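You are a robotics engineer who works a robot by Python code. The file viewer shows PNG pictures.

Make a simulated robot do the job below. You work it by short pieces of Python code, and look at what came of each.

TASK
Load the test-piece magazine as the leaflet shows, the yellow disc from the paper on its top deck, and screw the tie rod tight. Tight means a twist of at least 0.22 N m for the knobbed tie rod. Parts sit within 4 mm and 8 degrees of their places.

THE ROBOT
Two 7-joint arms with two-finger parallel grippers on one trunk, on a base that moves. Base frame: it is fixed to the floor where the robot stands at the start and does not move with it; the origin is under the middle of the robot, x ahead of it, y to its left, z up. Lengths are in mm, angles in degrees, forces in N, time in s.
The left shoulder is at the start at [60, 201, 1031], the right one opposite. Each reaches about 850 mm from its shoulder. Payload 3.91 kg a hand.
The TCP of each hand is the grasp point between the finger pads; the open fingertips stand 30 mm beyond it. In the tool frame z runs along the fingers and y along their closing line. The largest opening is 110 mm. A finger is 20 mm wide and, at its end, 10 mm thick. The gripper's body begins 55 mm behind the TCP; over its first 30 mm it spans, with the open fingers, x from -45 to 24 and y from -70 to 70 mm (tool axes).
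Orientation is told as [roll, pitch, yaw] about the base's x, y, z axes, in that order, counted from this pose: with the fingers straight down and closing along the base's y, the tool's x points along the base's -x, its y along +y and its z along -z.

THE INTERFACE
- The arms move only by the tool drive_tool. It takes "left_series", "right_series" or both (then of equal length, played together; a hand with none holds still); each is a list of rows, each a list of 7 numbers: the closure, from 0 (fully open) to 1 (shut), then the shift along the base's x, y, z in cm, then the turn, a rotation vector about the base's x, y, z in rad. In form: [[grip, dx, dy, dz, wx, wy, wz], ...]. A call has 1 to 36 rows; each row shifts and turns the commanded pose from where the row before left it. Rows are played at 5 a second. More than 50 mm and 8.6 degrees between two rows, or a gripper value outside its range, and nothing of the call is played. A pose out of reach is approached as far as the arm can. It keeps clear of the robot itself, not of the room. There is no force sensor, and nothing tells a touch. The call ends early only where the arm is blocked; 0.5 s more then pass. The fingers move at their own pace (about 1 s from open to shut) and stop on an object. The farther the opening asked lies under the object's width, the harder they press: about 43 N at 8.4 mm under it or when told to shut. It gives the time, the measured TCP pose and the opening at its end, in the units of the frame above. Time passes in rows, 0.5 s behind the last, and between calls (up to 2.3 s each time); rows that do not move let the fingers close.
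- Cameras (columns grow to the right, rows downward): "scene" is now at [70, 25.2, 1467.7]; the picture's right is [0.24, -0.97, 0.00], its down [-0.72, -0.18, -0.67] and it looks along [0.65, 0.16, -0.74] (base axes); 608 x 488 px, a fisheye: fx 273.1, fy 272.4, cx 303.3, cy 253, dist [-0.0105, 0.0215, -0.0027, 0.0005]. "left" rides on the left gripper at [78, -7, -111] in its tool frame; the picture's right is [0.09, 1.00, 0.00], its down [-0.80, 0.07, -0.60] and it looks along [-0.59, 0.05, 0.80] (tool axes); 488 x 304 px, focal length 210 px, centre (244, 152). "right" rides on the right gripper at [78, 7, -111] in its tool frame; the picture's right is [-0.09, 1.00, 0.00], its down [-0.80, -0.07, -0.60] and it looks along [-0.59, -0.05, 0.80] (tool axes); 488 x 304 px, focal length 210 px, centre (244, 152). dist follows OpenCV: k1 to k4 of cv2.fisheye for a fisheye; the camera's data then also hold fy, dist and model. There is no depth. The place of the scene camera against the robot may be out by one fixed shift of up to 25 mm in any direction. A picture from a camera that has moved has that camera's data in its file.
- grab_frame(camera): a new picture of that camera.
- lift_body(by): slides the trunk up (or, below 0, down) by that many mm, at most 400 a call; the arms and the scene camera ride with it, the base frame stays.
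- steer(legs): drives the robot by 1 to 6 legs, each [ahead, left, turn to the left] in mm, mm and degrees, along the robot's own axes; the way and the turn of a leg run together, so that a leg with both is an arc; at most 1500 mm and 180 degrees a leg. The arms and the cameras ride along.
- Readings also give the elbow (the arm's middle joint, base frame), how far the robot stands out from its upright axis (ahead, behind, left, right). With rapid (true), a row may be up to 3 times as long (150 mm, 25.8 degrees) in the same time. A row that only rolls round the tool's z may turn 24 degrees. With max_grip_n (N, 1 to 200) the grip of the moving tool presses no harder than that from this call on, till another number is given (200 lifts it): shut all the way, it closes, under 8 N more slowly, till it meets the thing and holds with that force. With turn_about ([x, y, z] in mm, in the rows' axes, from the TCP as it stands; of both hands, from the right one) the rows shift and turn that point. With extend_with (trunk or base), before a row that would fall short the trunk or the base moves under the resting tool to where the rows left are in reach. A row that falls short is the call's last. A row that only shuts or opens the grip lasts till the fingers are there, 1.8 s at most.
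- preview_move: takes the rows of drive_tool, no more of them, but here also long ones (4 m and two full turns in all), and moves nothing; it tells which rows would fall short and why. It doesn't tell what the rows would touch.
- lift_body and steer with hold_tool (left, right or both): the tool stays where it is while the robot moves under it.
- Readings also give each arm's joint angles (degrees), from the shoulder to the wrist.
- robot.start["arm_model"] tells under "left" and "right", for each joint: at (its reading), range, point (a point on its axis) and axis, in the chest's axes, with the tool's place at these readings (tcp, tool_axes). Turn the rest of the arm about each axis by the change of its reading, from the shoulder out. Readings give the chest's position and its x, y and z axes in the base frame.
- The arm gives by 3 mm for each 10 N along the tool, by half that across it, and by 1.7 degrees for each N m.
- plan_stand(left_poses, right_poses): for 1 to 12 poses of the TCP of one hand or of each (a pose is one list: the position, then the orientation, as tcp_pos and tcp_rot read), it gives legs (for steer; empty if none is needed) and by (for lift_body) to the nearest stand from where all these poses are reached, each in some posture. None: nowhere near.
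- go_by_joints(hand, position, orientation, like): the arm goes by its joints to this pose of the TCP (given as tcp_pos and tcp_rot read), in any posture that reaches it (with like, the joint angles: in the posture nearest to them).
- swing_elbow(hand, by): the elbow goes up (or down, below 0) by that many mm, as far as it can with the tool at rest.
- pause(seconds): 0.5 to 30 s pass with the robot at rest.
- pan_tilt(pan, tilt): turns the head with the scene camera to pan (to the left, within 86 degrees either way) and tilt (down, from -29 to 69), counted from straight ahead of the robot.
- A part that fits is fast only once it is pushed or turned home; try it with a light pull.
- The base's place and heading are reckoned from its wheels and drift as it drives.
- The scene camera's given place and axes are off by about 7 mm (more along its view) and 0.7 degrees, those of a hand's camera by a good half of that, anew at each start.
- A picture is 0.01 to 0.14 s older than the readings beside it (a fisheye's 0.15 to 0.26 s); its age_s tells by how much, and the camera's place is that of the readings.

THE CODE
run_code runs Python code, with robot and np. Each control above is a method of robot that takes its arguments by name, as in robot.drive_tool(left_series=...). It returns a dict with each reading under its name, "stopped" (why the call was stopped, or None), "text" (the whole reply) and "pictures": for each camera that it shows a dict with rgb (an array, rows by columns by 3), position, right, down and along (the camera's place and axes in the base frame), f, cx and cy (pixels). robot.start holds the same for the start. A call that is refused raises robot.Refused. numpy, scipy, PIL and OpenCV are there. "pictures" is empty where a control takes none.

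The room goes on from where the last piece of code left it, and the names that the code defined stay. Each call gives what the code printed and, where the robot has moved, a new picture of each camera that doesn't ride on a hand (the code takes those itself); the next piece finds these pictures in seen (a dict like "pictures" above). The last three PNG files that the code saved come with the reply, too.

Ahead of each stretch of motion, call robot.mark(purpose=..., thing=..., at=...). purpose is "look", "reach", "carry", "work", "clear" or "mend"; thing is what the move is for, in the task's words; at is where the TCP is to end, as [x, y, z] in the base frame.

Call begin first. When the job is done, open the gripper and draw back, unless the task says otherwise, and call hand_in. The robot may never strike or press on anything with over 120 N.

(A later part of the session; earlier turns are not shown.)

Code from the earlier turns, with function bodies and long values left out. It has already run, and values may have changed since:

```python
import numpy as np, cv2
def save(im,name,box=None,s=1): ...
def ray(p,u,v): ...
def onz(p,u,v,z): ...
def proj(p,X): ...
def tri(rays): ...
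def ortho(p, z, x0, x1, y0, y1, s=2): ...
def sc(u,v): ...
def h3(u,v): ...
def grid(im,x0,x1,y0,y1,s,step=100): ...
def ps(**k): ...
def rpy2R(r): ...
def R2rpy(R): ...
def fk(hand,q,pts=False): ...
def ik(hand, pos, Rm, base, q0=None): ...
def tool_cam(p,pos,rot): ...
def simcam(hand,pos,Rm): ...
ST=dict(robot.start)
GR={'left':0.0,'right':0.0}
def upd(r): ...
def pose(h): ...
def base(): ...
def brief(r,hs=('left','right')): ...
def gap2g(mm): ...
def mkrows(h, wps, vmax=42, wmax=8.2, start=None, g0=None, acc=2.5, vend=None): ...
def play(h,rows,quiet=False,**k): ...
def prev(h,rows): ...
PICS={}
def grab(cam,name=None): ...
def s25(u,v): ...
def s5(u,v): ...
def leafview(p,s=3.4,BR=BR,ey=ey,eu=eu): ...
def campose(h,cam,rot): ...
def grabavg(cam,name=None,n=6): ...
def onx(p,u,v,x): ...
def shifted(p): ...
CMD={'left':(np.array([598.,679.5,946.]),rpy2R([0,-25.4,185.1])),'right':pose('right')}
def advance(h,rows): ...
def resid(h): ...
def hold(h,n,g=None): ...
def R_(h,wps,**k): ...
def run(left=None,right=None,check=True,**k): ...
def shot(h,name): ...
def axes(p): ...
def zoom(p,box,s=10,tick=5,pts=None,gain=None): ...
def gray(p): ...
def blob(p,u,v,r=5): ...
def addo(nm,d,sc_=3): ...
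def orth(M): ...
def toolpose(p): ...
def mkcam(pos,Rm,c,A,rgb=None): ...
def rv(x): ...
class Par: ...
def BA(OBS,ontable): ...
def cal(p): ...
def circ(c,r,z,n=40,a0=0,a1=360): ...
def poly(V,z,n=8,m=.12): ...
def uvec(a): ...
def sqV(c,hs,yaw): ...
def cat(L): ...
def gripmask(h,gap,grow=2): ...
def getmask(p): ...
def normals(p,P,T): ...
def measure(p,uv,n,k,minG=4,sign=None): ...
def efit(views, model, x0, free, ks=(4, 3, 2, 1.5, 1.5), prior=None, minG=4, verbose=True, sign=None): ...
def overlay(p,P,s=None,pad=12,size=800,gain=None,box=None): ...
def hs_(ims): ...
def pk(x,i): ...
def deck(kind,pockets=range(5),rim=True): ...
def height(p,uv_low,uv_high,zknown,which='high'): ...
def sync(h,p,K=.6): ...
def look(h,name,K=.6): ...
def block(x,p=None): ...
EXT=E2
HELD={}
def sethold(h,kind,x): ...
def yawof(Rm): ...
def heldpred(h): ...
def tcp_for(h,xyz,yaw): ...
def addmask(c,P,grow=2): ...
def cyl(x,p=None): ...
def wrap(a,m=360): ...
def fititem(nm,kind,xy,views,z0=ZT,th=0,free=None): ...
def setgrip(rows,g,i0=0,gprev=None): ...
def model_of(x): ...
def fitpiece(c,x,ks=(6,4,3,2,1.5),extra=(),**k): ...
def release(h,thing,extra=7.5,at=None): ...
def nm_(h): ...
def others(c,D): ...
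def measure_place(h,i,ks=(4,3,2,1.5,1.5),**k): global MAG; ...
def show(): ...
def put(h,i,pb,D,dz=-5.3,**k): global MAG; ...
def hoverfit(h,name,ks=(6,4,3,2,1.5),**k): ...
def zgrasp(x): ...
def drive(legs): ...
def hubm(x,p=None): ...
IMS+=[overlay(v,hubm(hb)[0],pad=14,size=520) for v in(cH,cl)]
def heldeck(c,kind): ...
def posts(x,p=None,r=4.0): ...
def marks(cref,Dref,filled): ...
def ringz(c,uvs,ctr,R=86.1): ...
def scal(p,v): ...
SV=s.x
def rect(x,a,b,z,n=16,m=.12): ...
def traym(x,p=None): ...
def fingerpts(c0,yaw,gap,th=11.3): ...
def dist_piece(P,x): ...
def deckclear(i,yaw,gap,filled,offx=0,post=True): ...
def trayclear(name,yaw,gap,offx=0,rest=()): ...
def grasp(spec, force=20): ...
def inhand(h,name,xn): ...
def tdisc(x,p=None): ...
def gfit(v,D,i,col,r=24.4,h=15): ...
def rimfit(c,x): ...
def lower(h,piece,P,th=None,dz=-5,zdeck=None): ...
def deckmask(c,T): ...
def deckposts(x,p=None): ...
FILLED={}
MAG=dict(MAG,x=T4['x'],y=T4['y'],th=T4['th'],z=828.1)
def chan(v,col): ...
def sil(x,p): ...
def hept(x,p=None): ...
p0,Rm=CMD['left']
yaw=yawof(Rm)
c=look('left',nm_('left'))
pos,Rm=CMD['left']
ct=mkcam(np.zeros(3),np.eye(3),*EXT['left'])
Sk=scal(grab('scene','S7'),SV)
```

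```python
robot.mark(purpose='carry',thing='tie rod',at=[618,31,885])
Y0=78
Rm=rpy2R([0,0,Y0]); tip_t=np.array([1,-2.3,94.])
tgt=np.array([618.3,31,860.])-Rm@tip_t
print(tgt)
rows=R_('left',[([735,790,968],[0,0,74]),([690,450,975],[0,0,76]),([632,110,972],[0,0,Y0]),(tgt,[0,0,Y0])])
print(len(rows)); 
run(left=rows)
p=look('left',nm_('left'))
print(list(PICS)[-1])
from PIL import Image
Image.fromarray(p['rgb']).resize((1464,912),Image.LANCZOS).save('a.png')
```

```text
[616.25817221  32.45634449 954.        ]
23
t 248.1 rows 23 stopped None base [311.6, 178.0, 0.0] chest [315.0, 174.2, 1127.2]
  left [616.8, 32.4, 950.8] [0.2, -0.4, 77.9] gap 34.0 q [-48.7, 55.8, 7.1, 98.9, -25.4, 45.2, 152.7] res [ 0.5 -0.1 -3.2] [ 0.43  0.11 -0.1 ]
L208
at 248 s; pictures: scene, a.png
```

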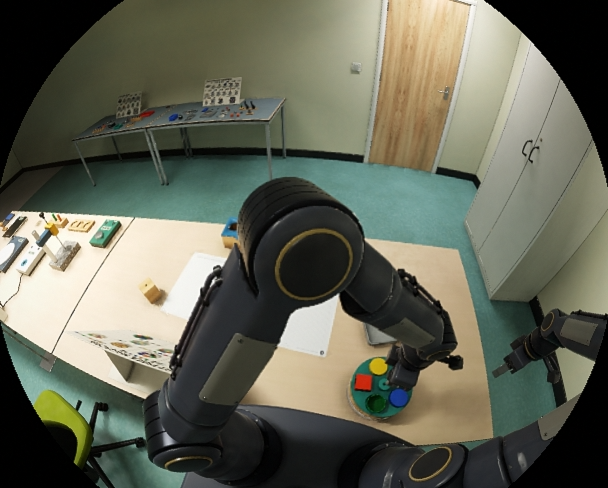

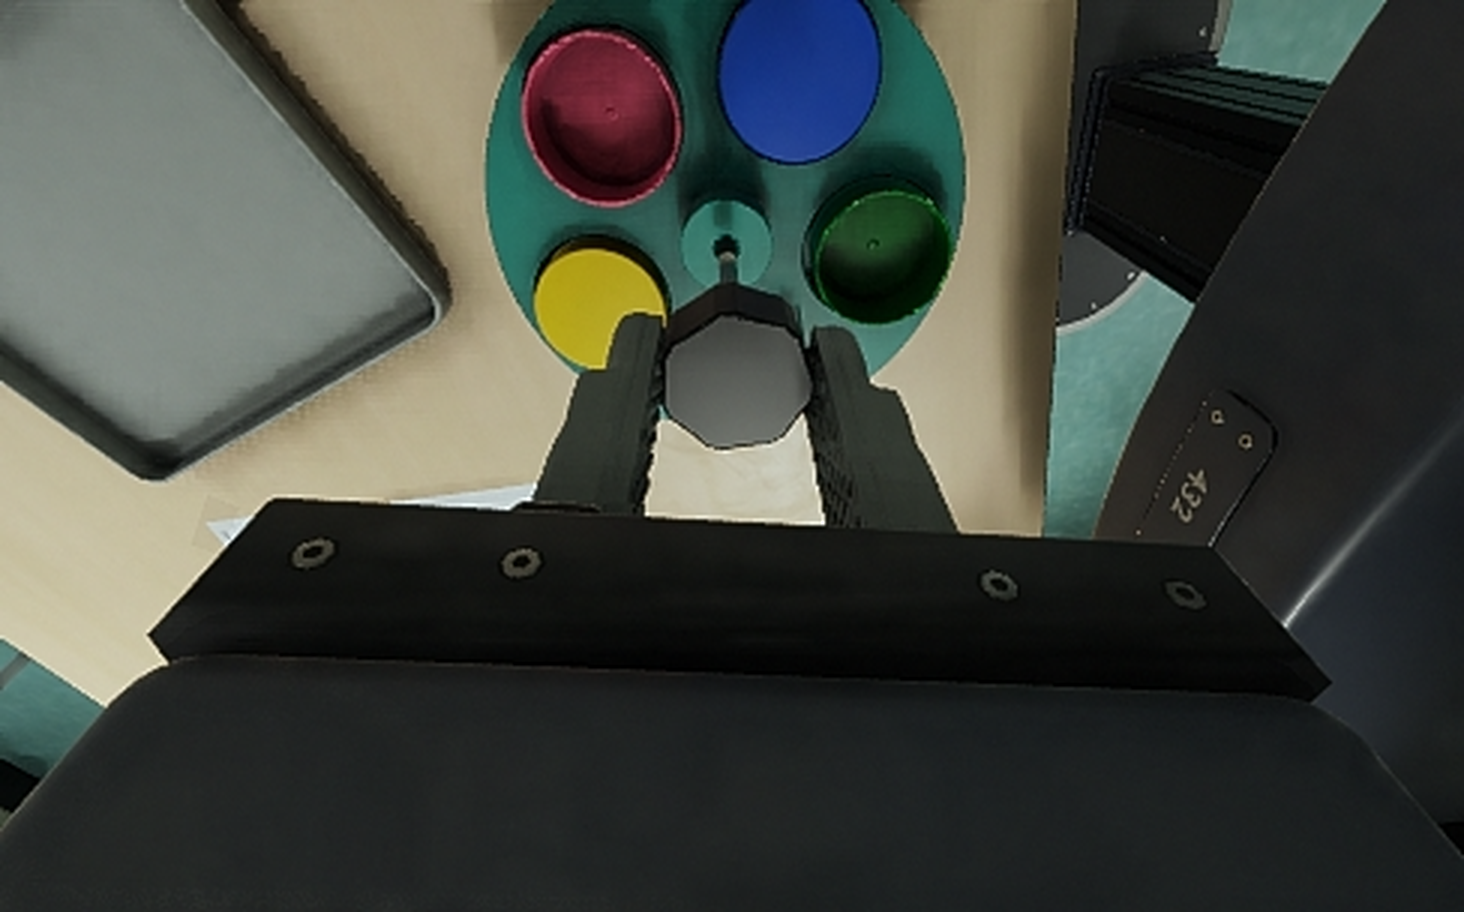

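```python
c=p
print(toolpose(PICS['L208'])[0], CMD['left'][0], R2rpy(CMD['left'][1]))
h=efit([c],hubm,dict(x=618.3,y=31,r=15.6,z=844),['x','y','r'])
h2=efit([c],hubm,dict(x=618.3,y=31,r=15.6,z=844),['x','y','z'])
pos,Rm=CMD['left']
tip=pos+Rm@tip_t
P=np.vstack([hubm(h)[0], circ((h['x'],h['y']),4,844,16)[0]])
IMS.append(zoom(c,(222,60,264,110),18,5,proj(c,P),0.6))
IMS.append(zoom(c,(222,60,264,110),18,5,proj(c,circ(tip[:2],3,tip[2],12)[0]),0.6))
print(tip)
show()
```

```text
[616.95144005  32.44461047 951.59211612] [616.67413291  32.44930408 952.55526967] [ 0.10837973 -0.17807105 77.97840323]
x=618.6(0.1) y=31.5(0.1) r=15.6(0.1) | n [43] med 0.11
x=618.6(0.1) y=31.5(0.4) z=844.0(1.2) | n [43] med 0.11
[618.60235007  31.31498003 858.54843329]
at 248 s; pictures: a.png
```

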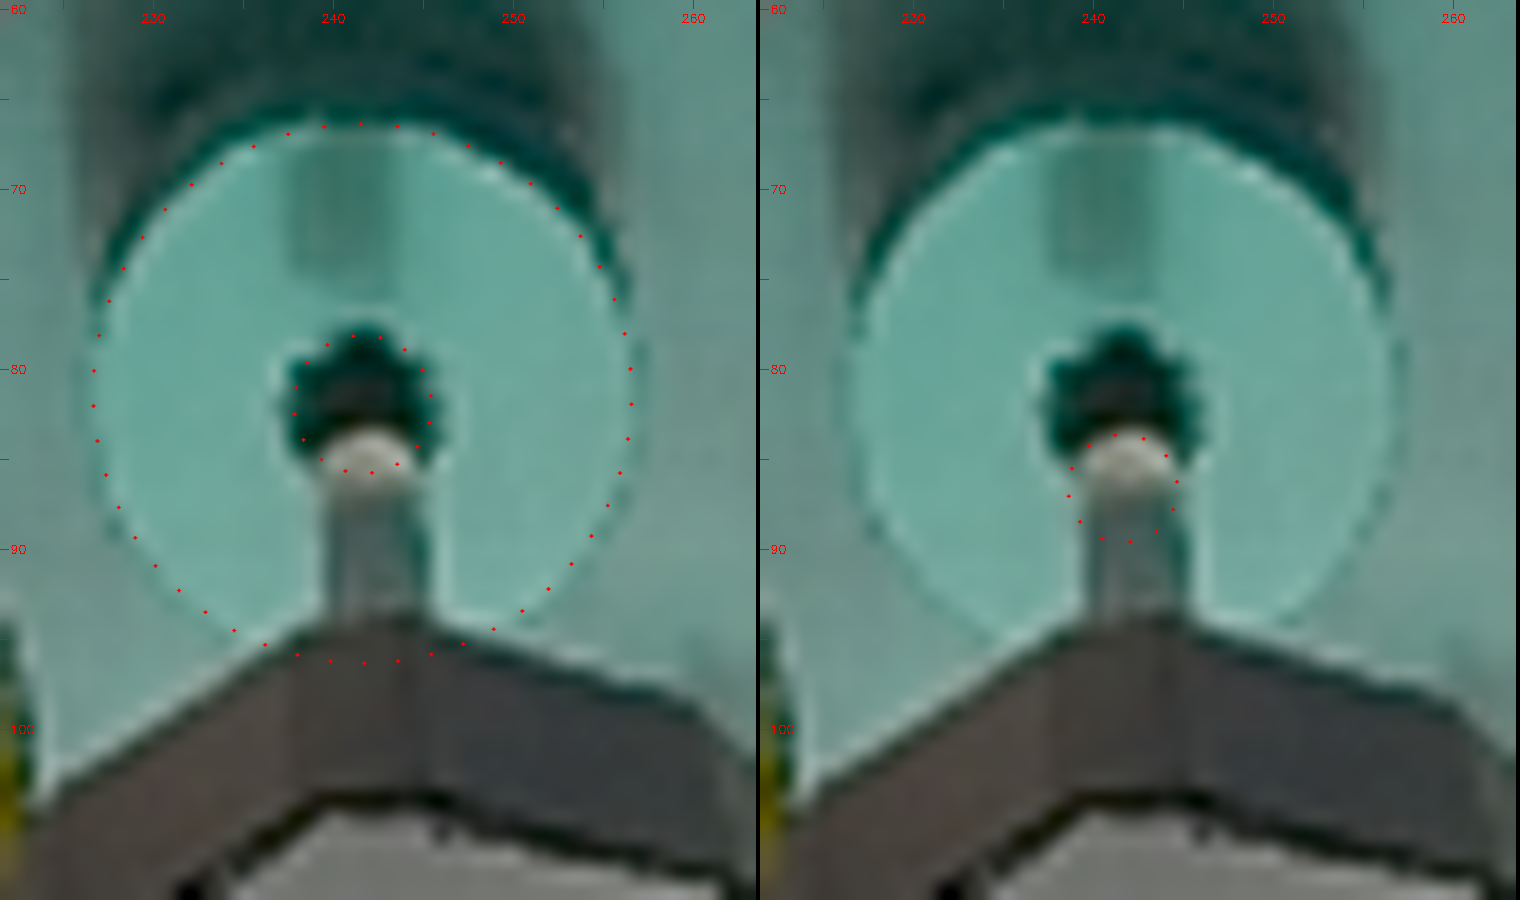

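```python
AX=np.array([618.6,31.4])
knob_t=np.array([1,-0.6,12.])
def rodpose(yaw,tipz,tilt=1.0):
    Rm=rpy2R([0,0,yaw])
    from scipy.spatial.transform import Rotation as Ro
    d=(tip_t-knob_t); d/=np.linalg.norm(d)
    ax=np.cross(d,[0,0,1.]); Rt=Ro.from_rotvec(ax*tilt).as_matrix()
    Rm=Rm@Rt
    return np.r_[AX,tipz]-Rm@tip_t,Rm
a=rodpose(78,833); print(a[0],R2rpy(a[1]))
rows=R_('left',[a],vmax=6)
print(np.round(rows,3))
run(left=rows)
c=look('left',nm_('left'))
h=efit([c],hubm,dict(x=618.6,y=31.4,r=15.6,z=844),['x','y','r'])
pos,Rm=CMD['left']; print(pos+Rm@tip_t)
IMS.append(zoom(c,(215,60,271,125),13,5,None,0.6)); IMS.append(zoom(p,(215,60,271,125),13,5,None,0.6)); show()
```

```text
[618.46430445  32.45118358 927.0274779 ] [ 1.18758414  0.         78.        ]
[[ 1.     0.012  0.    -0.166  0.     0.001  0.   ]
 [ 1.     0.026  0.    -0.374  0.     0.003  0.   ]
 [ 1.     0.036  0.    -0.519  0.     0.004  0.   ]
 [ 1.     0.036  0.    -0.519  0.     0.004  0.   ]
 [ 1.     0.036  0.    -0.519  0.     0.004  0.   ]
 [ 1.     0.023  0.    -0.332  0.     0.002  0.   ]
 [ 1.     0.009  0.    -0.125  0.     0.001  0.   ]]
t 249.8 rows 7 stopped None base [311.6, 178.0, 0.0] chest [315.0, 173.9, 1127.2]
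  left [618.9, 32.9, 929.0] [1.5, 0.1, 77.9] gap 34.0 q [-47.4, 58.9, 6.6, 98.5, -25.4, 42.8, 151.6] res [0.4 0.4 2. ] [-0.03  0.33 -0.1 ]
x=618.4(0.1) y=31.5(0.2) r=15.5(0.1) | n [37] med 0.13
[618.73236147  31.90306388 834.20986111]
at 250 s; pictures: scene, a.png
```

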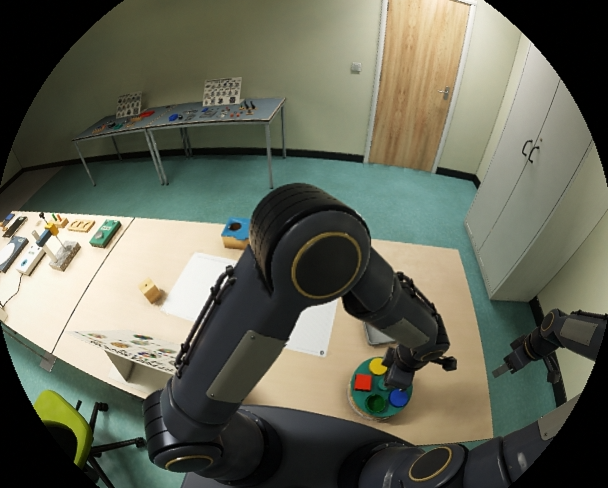

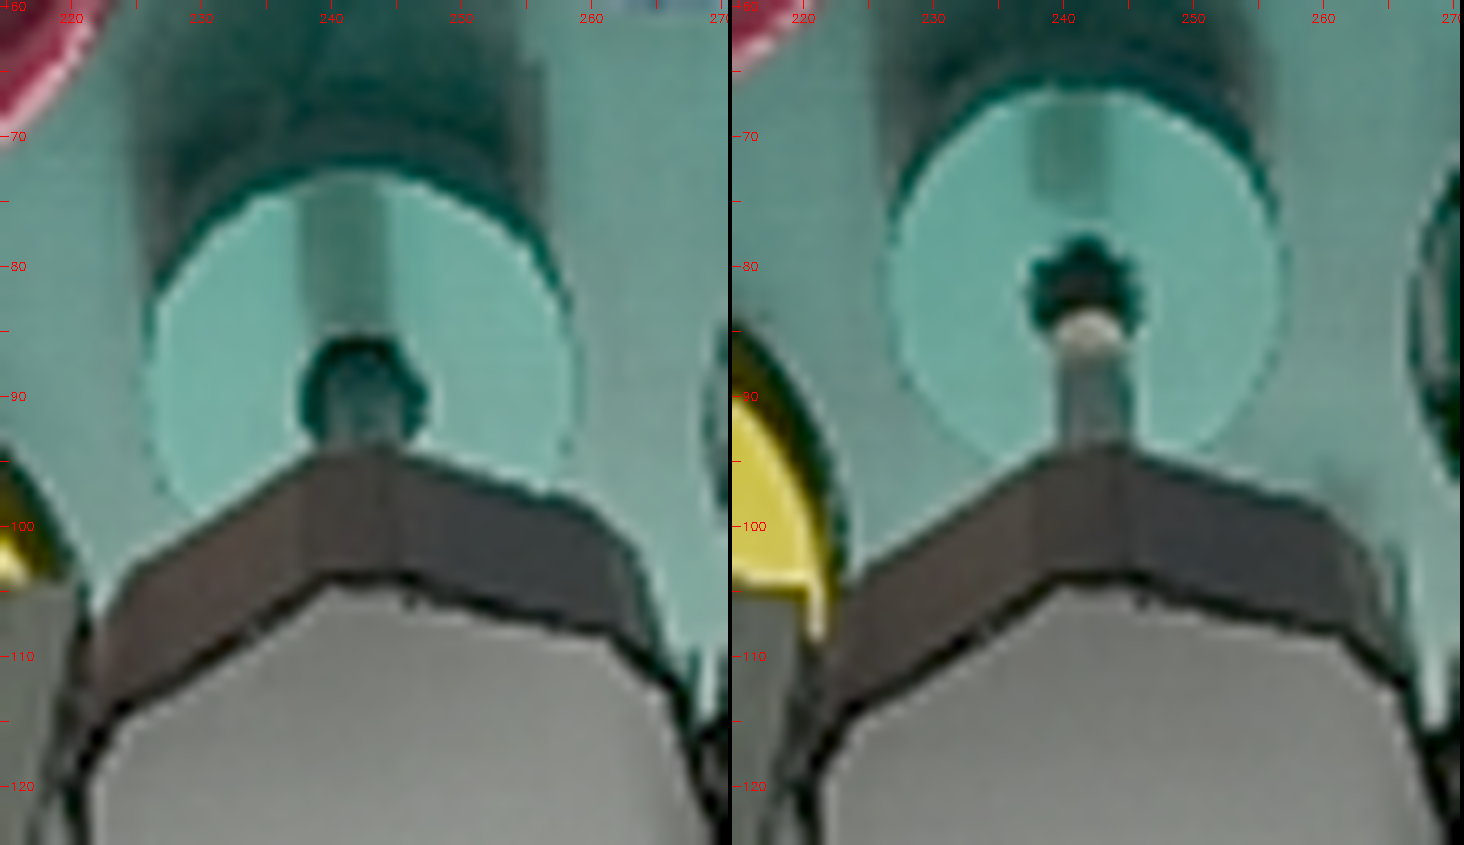

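```python
AX=np.array([618.5,31.4])
c0=c
a=rodpose(78,793)
rows=R_('left',[a],vmax=8)
run(left=rows)
c=look('left',nm_('left'))
def dfit(c,free=('x','y','z','th')):
    cc=others(c,MAG)
    return efit([cc],deck('teal'),MAG,list(free))
for k in (p,c0,c): d=dfit(k)
pos,Rm=CMD['left']; print(pos+Rm@tip_t)
IMS.append(zoom(c,(195,50,295,160),7,5,None,0.6)); IMS.append(zoom(c0,(195,50,295,160),7,5,None,0.6)); show()
save(c['rgb'],'b.png',s=2)
```

```text
t 251.6 rows 8 stopped None base [311.6, 178.1, 0.0] chest [315.0, 174.0, 1127.2]
  left [619.1, 33.0, 885.4] [1.1, 0.1, 77.8] gap 34.0 q [-48.1, 64.6, 4.2, 98.1, -26.5, 37.1, 152.6] res [ 0.7  0.5 -1.6] [-0.12 -0.06 -0.2 ]
x=618.5(0.1) y=31.4(0.2) z=828.6(0.3) th=-50.3(0.6) | n [42] med 0.11
x=618.4(0.1) y=31.9(0.1) z=827.9(0.2) th=-51.2(0.4) | n [44] med 0.10
x=618.0(0.1) y=31.9(0.1) z=828.7(0.2) th=-51.4(0.5) | n [39] med 0.14
[618.80062996  31.44755356 792.20283921]
at 252 s; pictures: scene, a.png, b.png
```

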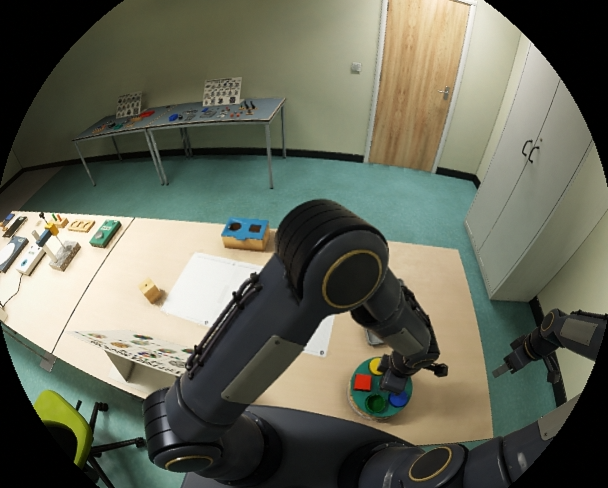

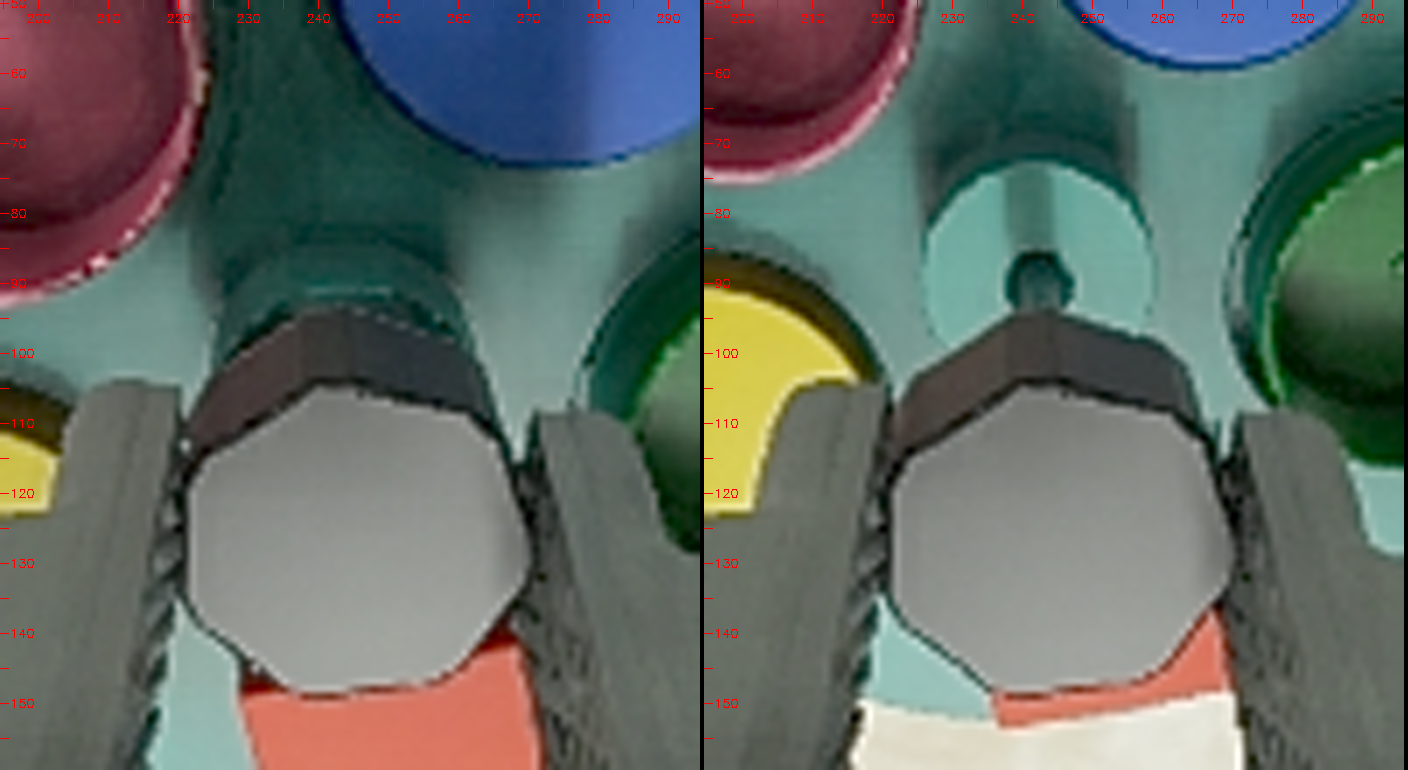

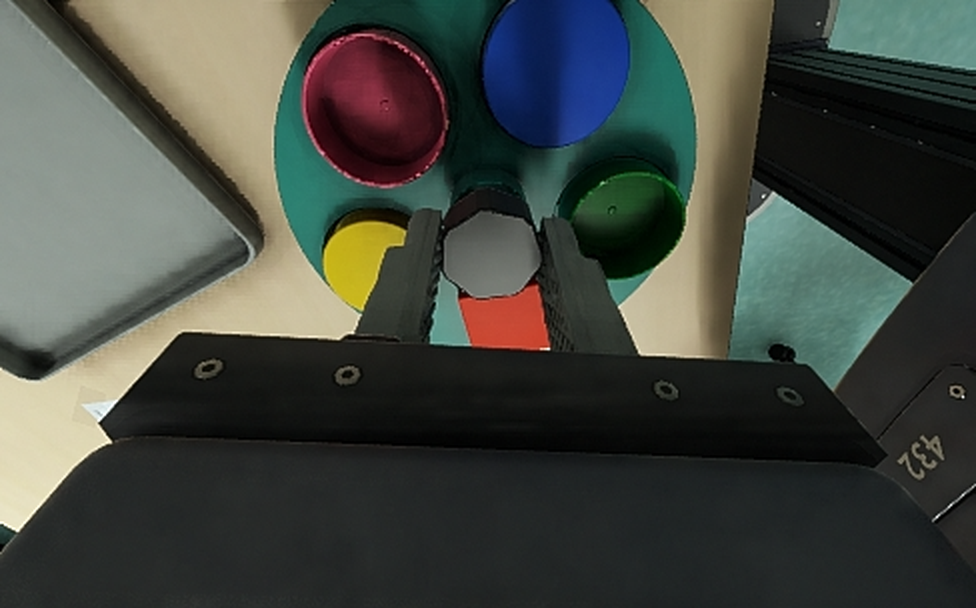

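```python
def rel(c,name=None,verbose=True):
    name=name or list(PICS)[-1]
    cc=others(c,MAG); d=efit([cc],deck('teal'),MAG,['x','y','z','th'],verbose=False)
    pos,Rm=toolpose(PICS[name])[:2]
    pr=pos-np.array([d['x'],d['y'],d['z']-828.1])
    if verbose: print(name,'tcp rel deck',pr.round(2),'rpy',R2rpy(Rm).round(2),'deck',round(d['x'],1),round(d['y'],1),round(d['z'],1),'th',round(d['th'],1),'cmd',CMD['left'][0].round(1),R2rpy(CMD['left'][1]).round(2))
    return pr,d
print(list(PICS)[-4:])
for n in list(PICS)[-3:]: rel(cal(PICS[n]),n)
c1=c
pos,Rm=CMD['left']
rows=R_('left',[(pos+[-0.4,0,-4],Rm)],vmax=3)
run(left=rows)
c=look('left',nm_('left'),K=0); rel(c)
IMS.append(zoom(c,(195,50,295,160),7,5,None,0.6)); IMS.append(zoom(c1,(195,50,295,160),7,5,None,0.6)); show()
```

```text
['S7', 'L208', 'L209', 'L210']
L208 tcp rel deck [ -1.52   1.02 951.09] rpy [ 0.18 -0.3  77.96] deck 618.5 31.4 828.6 th -50.3 cmd [618.6  32.6 886.2] [1.160e+00 5.000e-02 7.797e+01]
L209 tcp rel deck [7.3000e-01 1.5500e+00 9.2925e+02] rpy [ 1.42  0.16 77.91] deck 618.4 31.9 827.9 th -51.2 cmd [618.6  32.6 886.2] [1.160e+00 5.000e-02 7.797e+01]
L210 tcp rel deck [8.2000e-01 7.3000e-01 8.8511e+02] rpy [ 1.14  0.08 77.95] deck 618.0 31.9 828.7 th -51.4 cmd [618.6  32.6 886.2] [1.160e+00 5.000e-02 7.797e+01]
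t 252.6 rows 4 stopped None base [311.6, 178.0, 0.0] chest [315.0, 173.9, 1127.3]
  left [618.2, 35.2, 885.0] [1.3, 0.1, 78.0] gap 34.0 q [-48.1, 64.7, 4.0, 98.4, -26.5, 36.3, 152.6] res [-0.   2.6  2.8] [-0.02  0.15  0.03]
L211 tcp rel deck [1.2000e-01 2.2700e+00 8.8588e+02] rpy [ 1.23  0.2  77.98] deck 618.1 31.6 826.9 th -51.5 cmd [618.2  32.6 882.2] [1.160e+00 5.000e-02 7.797e+01]
at 253 s; pictures: scene, a.png
```

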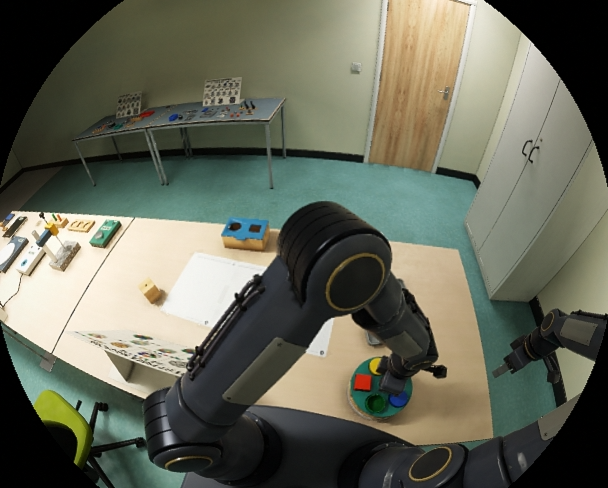

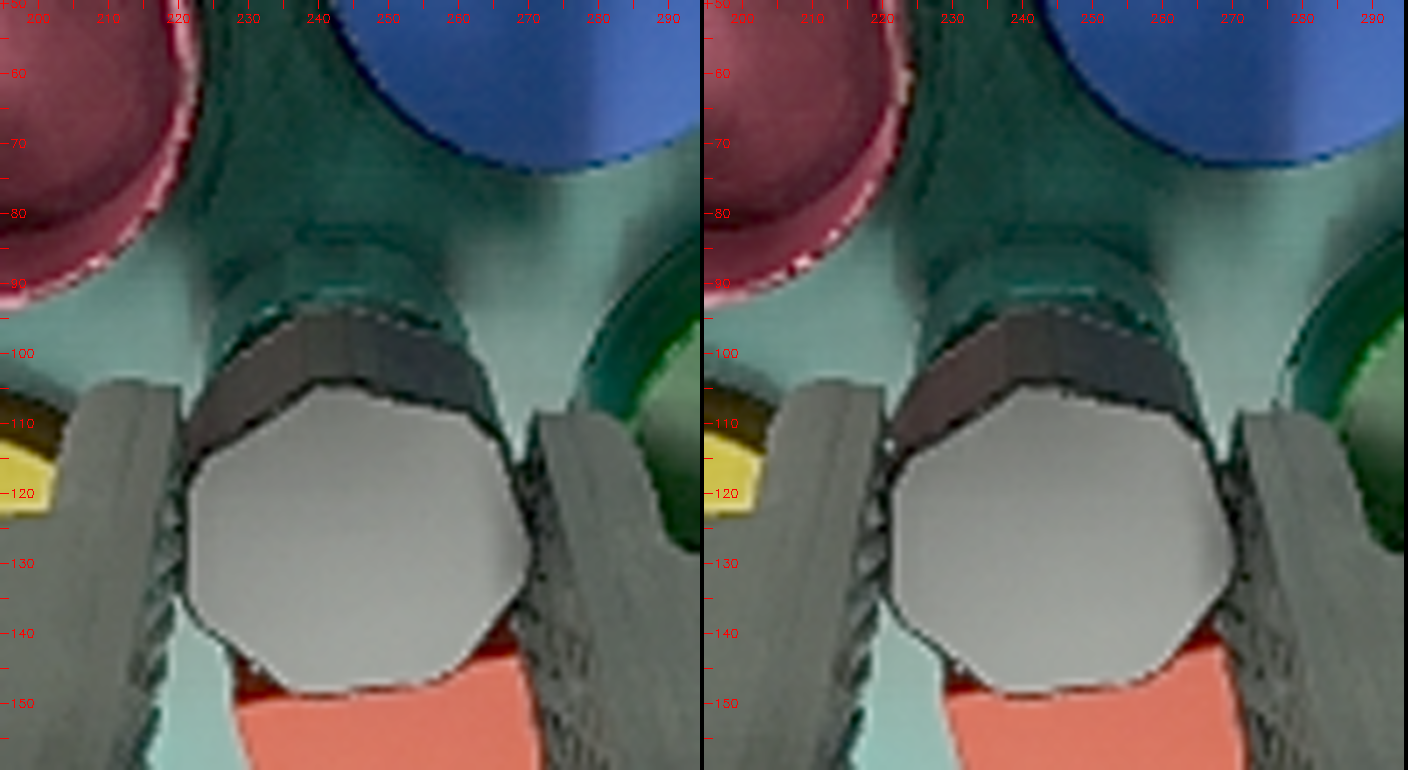

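```python
from scipy.spatial.transform import Rotation as Ro
def turnrows(deg,dz,g,step=20,A=None,start=None,ease=True):
    pos,Rm=start or CMD['left']
    A=pos+Rm@knob_t if A is None else np.r_[A[:2],0]
    n=max(1,int(np.ceil(abs(deg)/step+(1 if ease else 0))))
    w=np.ones(n)
    if ease and n>=3: w[0]=w[-1]=.5
    w/=w.sum(); rows=[]; q=pos.copy()
    for f in w:
        Rz=Ro.from_rotvec([0,0,np.radians(deg*f)]).as_matrix()
        q2=A+Rz@(q-A); q2[2]=q[2]+dz*f
        rows.append([g,*((q2-q)/10).tolist(),0,0,float(np.radians(deg*f))]); q=q2
    return rows
print(GR)
for deg,step in((-310,20),(-310,8.5)):
    r=turnrows(deg,-1,1,step)[:36]
    try: print(robot.preview_move(left_series=r)['text'])
    except Exception as e: print('ERR',e)
print(ST["left joints allow a turn about the tool's z of"])
# relative motion between the last two pictures by image features
def piecefit(c,D):
    out={}
    for i,x in FILLED.items():
        print(i,{k:(round(float(v),1) if isinstance(v,(int,float,np.floating)) else v) for k,v in x.items() if k!='off'})
piecefit(c,MAG)
```

```text
{'left': 1.0, 'right': 0.49363636363636365}
every row is in reach
every row is in reach
[350.0, -80.0]
2 {'x': 764.5, 'y': 684.1, 'z0': 741.4, 'h': 20.0, 'th': 0.0, 'hs': 20.0, 'r': 24.3, 'kind': 'cup', 'dth': -44.9, 'name': 'green cup'}
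1 {'x': 587.8, 'y': -16.2, 'z0': 849.2, 'h': 16.5, 'th': 6.8, 'hs': 20.0, 'r': 24.5, 'kind': 'disc', 'dth': -78.2, 'name': 'blue disc'}
0 {'x': 882.4, 'y': 708.4, 'z0': 741.4, 'h': 20.0, 'th': 0.0, 'hs': 20.0, 'r': 24.2, 'kind': 'cup', 'dth': -19.8, 'name': 'pink cup'}
4 {'x': 813.6, 'y': 298.2, 'z0': 741.4, 'h': 15.0, 'th': 0.0, 'hs': 20.0, 'r': 24.5, 'kind': 'disc', 'dth': -17.8, 'name': 'yellow disc'}
3 {'kind': 'sq', 'x': 913.9, 'y': 302.2, 'th': -11.3, 'hs': 20.0, 'h': 20.0, 'z0': 741.4, 'dth': -89.7, 'name': 'red square'}
at 253 s; pictures: scene
```

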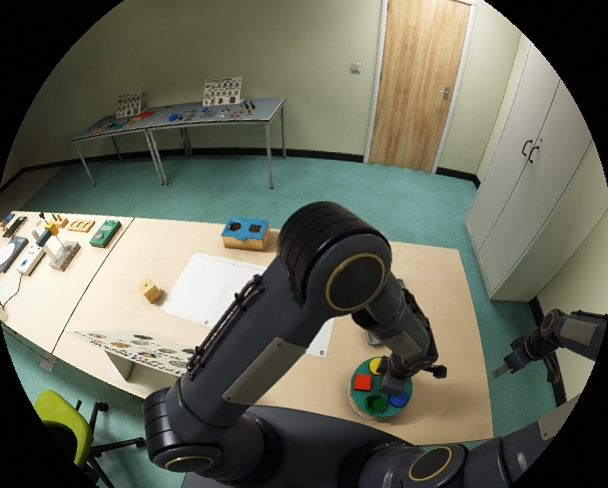

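```python
V=[cal(PICS[n]) for n in ('L208','L209','L210','L211')]
# reference: pieces in the deck's frame
REF={}
def ringm(x,p=None): return circ((x['x'],x['y']),x['r'],x['z'],48)
def km(c):
    pos,Rm=c['tp']; kc=pos+Rm@knob_t
    return addmask(c,np.vstack([circ(kc[:2],19,kc[2])[0],circ(kc[:2],19,kc[2]-21)[0]]),1)
D0=efit([others(V[2],MAG)],deck('teal'),MAG,['x','y','z','th'])
for i,x in FILLED.items():
    P=pk(D0,i); ztop=D0['z']-6+x['h']
    if x['kind']=='sq':
        REF[i]=dict(kind='sq',dx=0,dy=0,dz=ztop-D0['z'],hs=20); continue
    f=efit([km(V[2])],ringm,dict(x=P[0],y=P[1],r=x['r'],z=ztop),['x','y','r'],ks=(3,2,1.5,1.2))
    d=Ro.from_rotvec([0,0,-np.radians(D0['th'])]).apply([f['x']-P[0],f['y']-P[1],0])
    REF[i]=dict(kind='r',dx=d[0],dy=d[1],dz=ztop-D0['z'],r=f['r'])
print(REF)
def magm(x,p=None):
    L=[circ((x['x'],x['y']),x['R'],x['z'],120)]
    for i,f in REF.items():
        P=np.array(pk(x,i)[:2])+Ro.from_rotvec([0,0,np.radians(x['th'])]).apply([f['dx'],f['dy'],0])[:2]
        L.append(circ(P,f['r'],x['z']+f['dz'],48) if f['kind']=='r' else poly(sqV(P,20,x['th']-72*i),x['z']+f['dz'],9))
    return cat(L)
def rel(c,x0=None):
    d=efit([km(c)],magm,x0 or MAG,['x','y','z','th'],ks=(4,3,2,1.2,1.2))
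    pos,Rm=c['tp']; pr=pos-np.array([d['x'],d['y'],d['z']-828.1])
    print('   tcp rel deck',pr.round(2),'yaw-th %.2f'%wrap(yawof(Rm)-d['th']),'tp',pos.round(1),R2rpy(Rm).round(2))
    return pr,d
for v in V: pr,d=rel(v)
IMS.append(overlay(V[3],magm(d)[0],box=(130,0,360,180),s=4)); show()
g=robot.grab_frame(camera='right'); save(g['pictures']['right']['rgb'],'b.png',s=2)
```

```text
x=618.0(0.1) y=31.9(0.1) z=828.7(0.2) th=-51.4(0.5) | n [39] med 0.14
x=563.1(0.2) y=44.7(0.1) r=23.9(0.1) | n [27] med 0.11
x=589.1(0.1) y=-15.4(0.1) r=24.2(0.1) | n [34] med 0.20
x=651.1(0.1) y=-11.3(0.1) r=23.9(0.1) | n [39] med 0.23
x=669.4(0.3) y=52.9(0.4) r=24.8(0.4) | n [16] med 0.06
{2: {'kind': 'r', 'dx': np.float64(0.33700088948748397), 'dy': np.float64(-2.5709634275424857), 'dz': np.float64(14.0), 'r': np.float64(23.946240139899164)}, 1: {'kind': 'r', 'dx': np.float64(1.9436361191896314), 'dy': np.float64(0.23329380569418956), 'dz': np.float64(10.5), 'r': np.float64(24.226569350300274)}, 0: {'kind': 'r', 'dx': np.float64(-0.6485670067993538), 'dy': np.float64(-1.0866407523457857), 'dz': np.float64(14.0), 'r': np.float64(23.887037182261686)}, 4: {'kind': 'r', 'dx': np.float64(-1.3400168152601442), 'dy': np.float64(0.8887666232444106), 'dz': np.float64(9.0), 'r': np.float64(24.840199475540594)}, 3: {'kind': 'sq', 'dx': 0, 'dy': 0, 'dz': np.float64(14.0), 'hs': 20}}
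x=618.5(0.1) y=31.5(0.1) z=828.7(0.2) th=-51.5(0.1) | n [186] med 0.14
   tcp rel deck [ -1.86   0.97 952.  ] yaw-th 129.47 tp [616.7  32.4 952.6] [ 0.11 -0.18 77.98]
x=618.3(0.1) y=31.8(0.1) z=827.8(0.1) th=-51.4(0.1) | n [190] med 0.14
   tcp rel deck [5.6000e-01 1.2900e+00 9.2857e+02] yaw-th 129.31 tp [618.9  33.1 928.2] [ 1.33  0.1  77.95]
x=618.0(0.0) y=32.0(0.0) z=828.7(0.1) th=-51.4(0.1) | n [156] med 0.15
   tcp rel deck [6.3000e-01 6.3000e-01 8.8563e+02] yaw-th 129.39 tp [618.6  32.6 886.2] [1.160e+00 5.000e-02 7.797e+01]
x=618.1(0.0) y=31.6(0.1) z=826.9(0.1) th=-51.5(0.1) | n [156] med 0.15
   tcp rel deck [1.1000e-01 9.9000e-01 8.8347e+02] yaw-th 129.43 tp [618.2  32.6 882.2] [1.160e+00 5.000e-02 7.797e+01]
at 253 s; pictures: a.png, b.png
```

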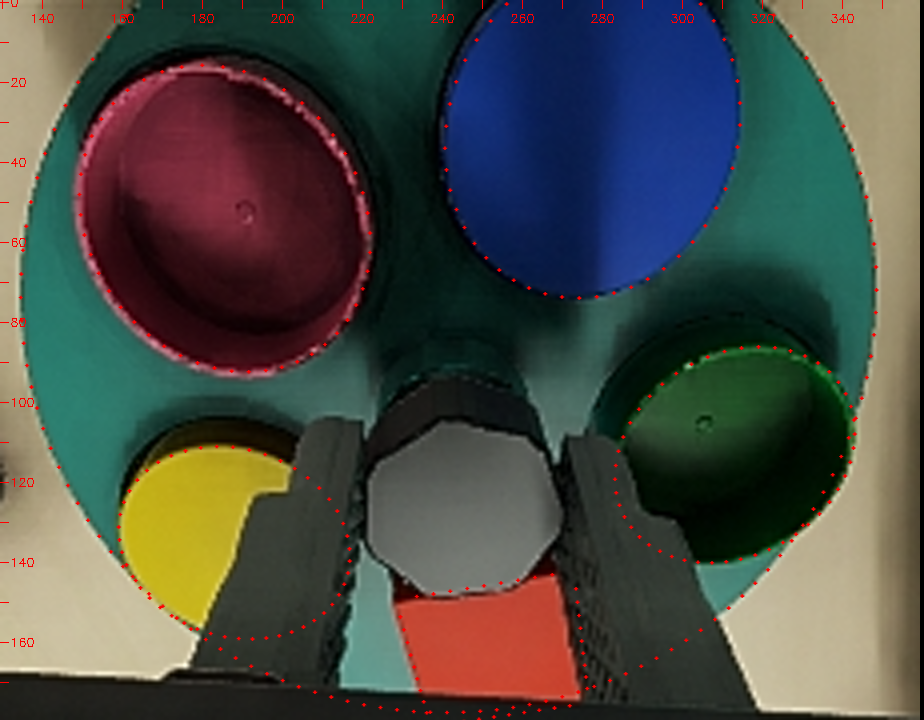

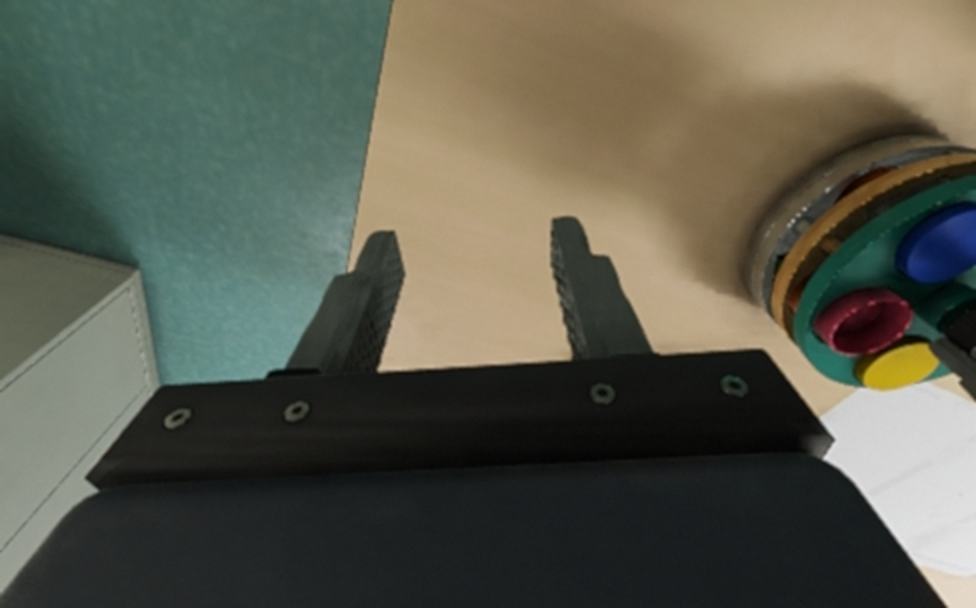

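```python
RC0=g['pictures']['right']['rgb'].copy()
robot.mark(purpose='work',thing='tie rod',at=[618,32,876])
TURN=0
rows=turnrows(-150,-2.5,1,step=15)
print(len(rows))
run(left=rows); TURN+=150
c=look('left',nm_('left'),K=0); pr,d=rel(c)
IMS.append(overlay(c,magm(d)[0],box=(130,0,360,180),s=4)); IMS.append(zoom(c,(195,50,295,160),6,5,None,0.6)); show()
g=robot.grab_frame(camera='right'); save(np.hstack([RC0[40:220,360:],g['pictures']['right']['rgb'][40:220,360:]]),'b.png',s=4)
```

```text
11
t 255.2 rows 11 stopped None base [311.6, 178.1, 0.0] chest [315.1, 173.9, 1127.5]
  left [618.0, 30.3, 879.6] [0.9, -0.2, -72.4] gap 34.0 q [-28.4, 71.3, 31.1, 98.9, -63.6, 51.5, 28.2] res [-1.  -0.4 -0.1] [-0.31  0.17 -0.37]
x=618.8(0.1) y=31.8(0.1) z=826.7(0.1) th=-51.9(0.1) | n [108] med 0.25
   tcp rel deck [ 2.5000e-01 -1.1400e+00  8.8111e+02] yaw-th -20.17 tp [619.   30.7 879.7] [ 1.160e+00  5.000e-02 -7.203e+01]
at 255 s; pictures: scene, a.png, b.png
```

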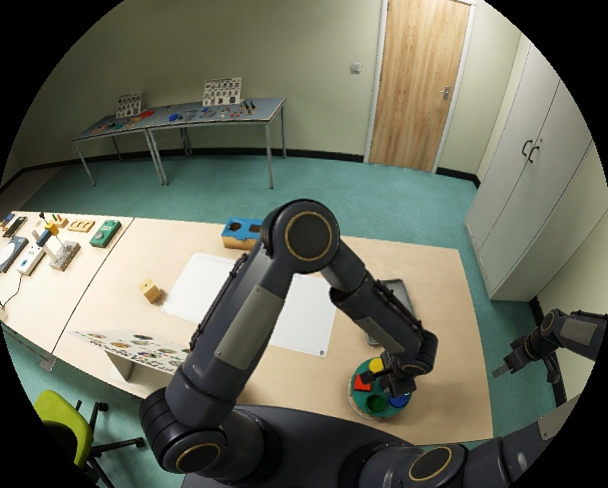

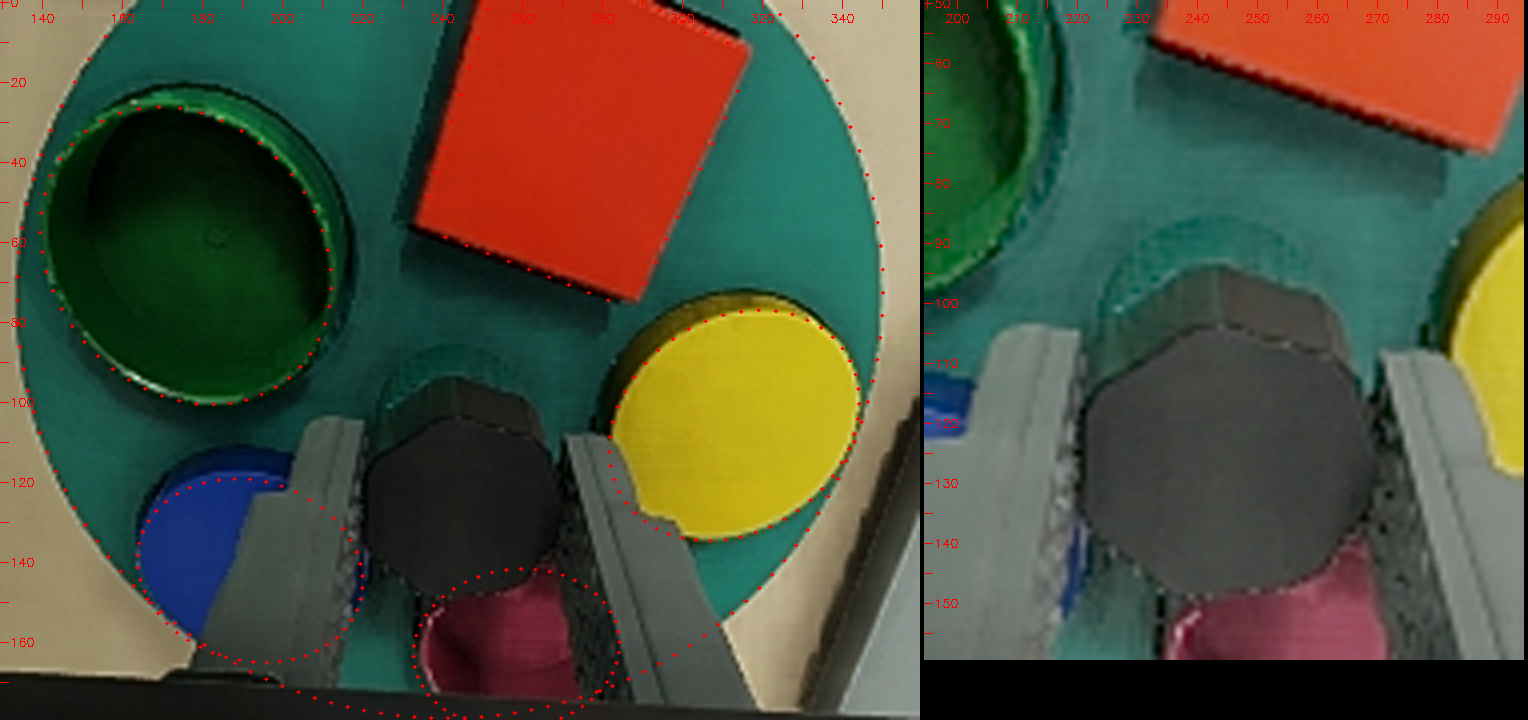

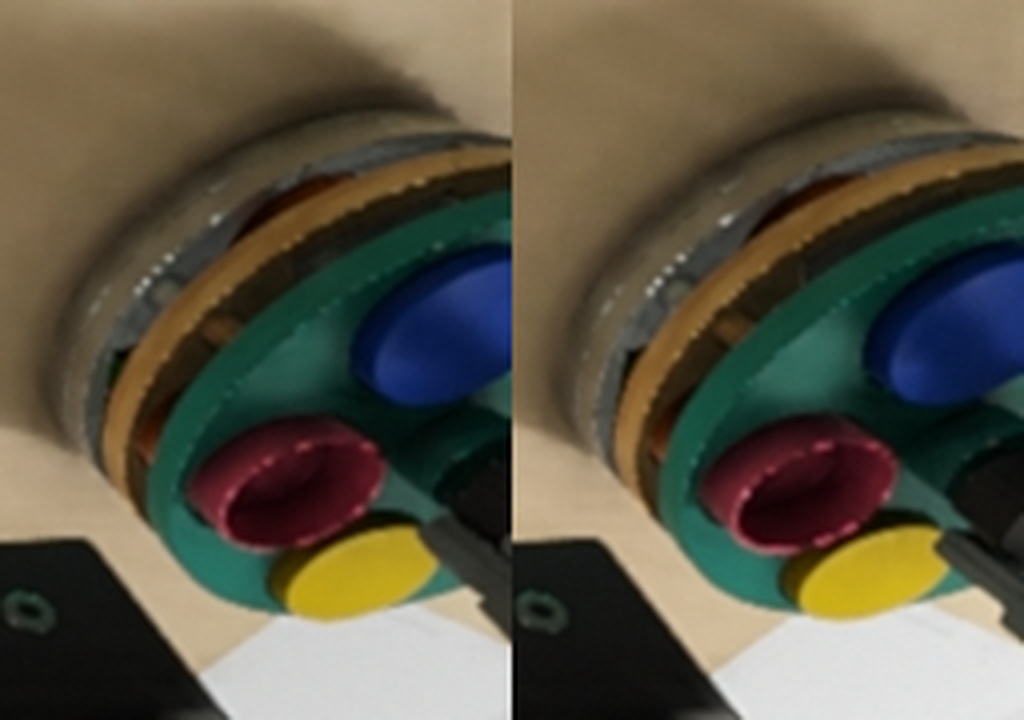

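```python
V.append(c)
# refine the reference with views from both sides
def refine(views):
    Ds=[efit([km(v)],magm,MAG,['x','y','z','th'],ks=(4,3,2,1.2,1.2),verbose=False) for v in views]
    vs=[dict(km(v),D=D) for v,D in zip(views,Ds)]
    for i,f in REF.items():
        def m(x,p,i=i,f=f):
            D=p['D']; P=np.array(pk(D,i)[:2])+Ro.from_rotvec([0,0,np.radians(D['th'])]).apply([x['dx'],x['dy'],0])[:2]
            return circ(P,x['r'],D['z']+x['dz'],48) if f['kind']=='r' else poly(sqV(P,20,D['th']-72*i+x.get('dt',0)),D['z']+x['dz'],9)
        x0={k:v for k,v in f.items() if k!='kind'}
        if f['kind']!='r': x0.setdefault('dt',0)
        fr=['dx','dy','dz','r'] if f['kind']=='r' else ['dx','dy','dt']
        print(i,end=' '); y=efit(vs,m,x0,fr,ks=(4,3,2,1.5,1.2),prior={'dz':(f['dz'],1.5)} if f['kind']=='r' else None)
        REF[i]=dict(y,kind=f['kind'])
def magm(x,p=None):
    L=[circ((x['x'],x['y']),x['R'],x['z'],120)]
    for i,f in REF.items():
        P=np.array(pk(x,i)[:2])+Ro.from_rotvec([0,0,np.radians(x['th'])]).apply([f['dx'],f['dy'],0])[:2]
        L.append(circ(P,f['r'],x['z']+f['dz'],48) if f['kind']=='r' else poly(sqV(P,20,x['th']-72*i+f.get('dt',0)),x['z']+f['dz'],9))
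    return cat(L)
rows=turnrows(-80,-1.5,1,step=15)
run(left=rows); TURN+=80
c=look('left',nm_('left'),K=0); V.append(c)
refine(V[2:]); refine(V[2:])
for v in V[2:]: pr,d=rel(v)
IMS.append(overlay(c,magm(d)[0],box=(130,0,360,180),s=4)); IMS.append(zoom(c,(195,50,295,160),6,5,None,0.6)); show()
g=robot.grab_frame(camera='right'); save(np.hstack([RC0[40:220,360:],g['pictures']['right']['rgb'][40:220,360:]]),'b.png',s=4)
```

```text
t 257.1 rows 7 stopped None base [311.6, 178.0, 0.0] chest [314.3, 173.7, 1128.4]
  left [615.6, 31.2, 879.7] [0.7, -0.2, -152.3] gap 34.0 q [-21.2, 76.0, 40.1, 99.4, -72.5, 58.0, -48.0] res [-2.1  0.5  1.5] [ 0.29  0.43 -0.27]
2 dx=0.4(0.1) dy=-2.5(0.1) dz=14.0(0.1) r=24.0(0.0) | n [27, 22, 32, 2] med 0.15
1 dx=1.6(0.1) dy=0.2(0.1) dz=8.7(0.2) r=24.5(0.1) | n [30, 30, 11, 0] med 0.17
0 dx=-0.6(0.1) dy=-0.9(0.1) dz=13.4(0.2) r=24.0(0.1) | n [38, 38, 1, 27] med 0.27
4 dx=-1.3(0.1) dy=0.8(0.1) dz=9.0(0.1) r=24.8(0.0) | n [16, 17, 29, 33] med 0.11
3 dx=-0.5(0.1) dy=0.6(0.1) dt=1.9(0.5) | n [4, 4, 13, 14] med 0.29
2 dx=0.3(0.1) dy=-2.5(0.1) dz=13.9(0.1) r=24.0(0.0) | n [28, 24, 27, 1] med 0.14
1 dx=1.6(0.1) dy=0.2(0.1) dz=8.7(0.2) r=24.5(0.1) | n [30, 27, 10, 0] med 0.14
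0 dx=-0.6(0.1) dy=-0.8(0.1) dz=13.2(0.2) r=24.1(0.1) | n [39, 33, 0, 28] med 0.30
4 dx=-1.3(0.1) dy=0.9(0.1) dz=8.9(0.1) r=24.8(0.0) | n [16, 17, 27, 32] med 0.11
3 dx=-0.4(0.1) dy=0.9(0.1) dt=1.5(0.5) | n [3, 4, 9, 16] med 0.17
x=618.0(0.0) y=32.0(0.0) z=828.7(0.1) th=-51.4(0.1) | n [162] med 0.15
   tcp rel deck [6.5000e-01 6.3000e-01 8.8564e+02] yaw-th 129.41 tp [618.6  32.6 886.2] [1.160e+00 5.000e-02 7.797e+01]
x=618.1(0.0) y=31.6(0.1) z=826.9(0.1) th=-51.5(0.1) | n [165] med 0.17
   tcp rel deck [1.3000e-01 1.0000e+00 8.8348e+02] yaw-th 129.46 tp [618.2  32.6 882.2] [1.160e+00 5.000e-02 7.797e+01]
x=618.7(0.1) y=31.6(0.1) z=826.7(0.1) th=-51.8(0.1) | n [125] med 0.25
   tcp rel deck [ 3.4000e-01 -9.3000e-01  8.8115e+02] yaw-th -20.20 tp [619.   30.7 879.7] [ 1.160e+00  5.000e-02 -7.203e+01]
x=618.6(0.1) y=30.5(0.0) z=827.2(0.1) th=-50.8(0.1) | n [130] med 0.15
   tcp rel deck [-9.2000e-01  2.1000e-01  8.7916e+02] yaw-th -101.23 tp [617.7  30.7 878.2] [ 1.1600e+00  5.0000e-02 -1.5203e+02]
at 257 s; pictures: scene, a.png, b.png
```

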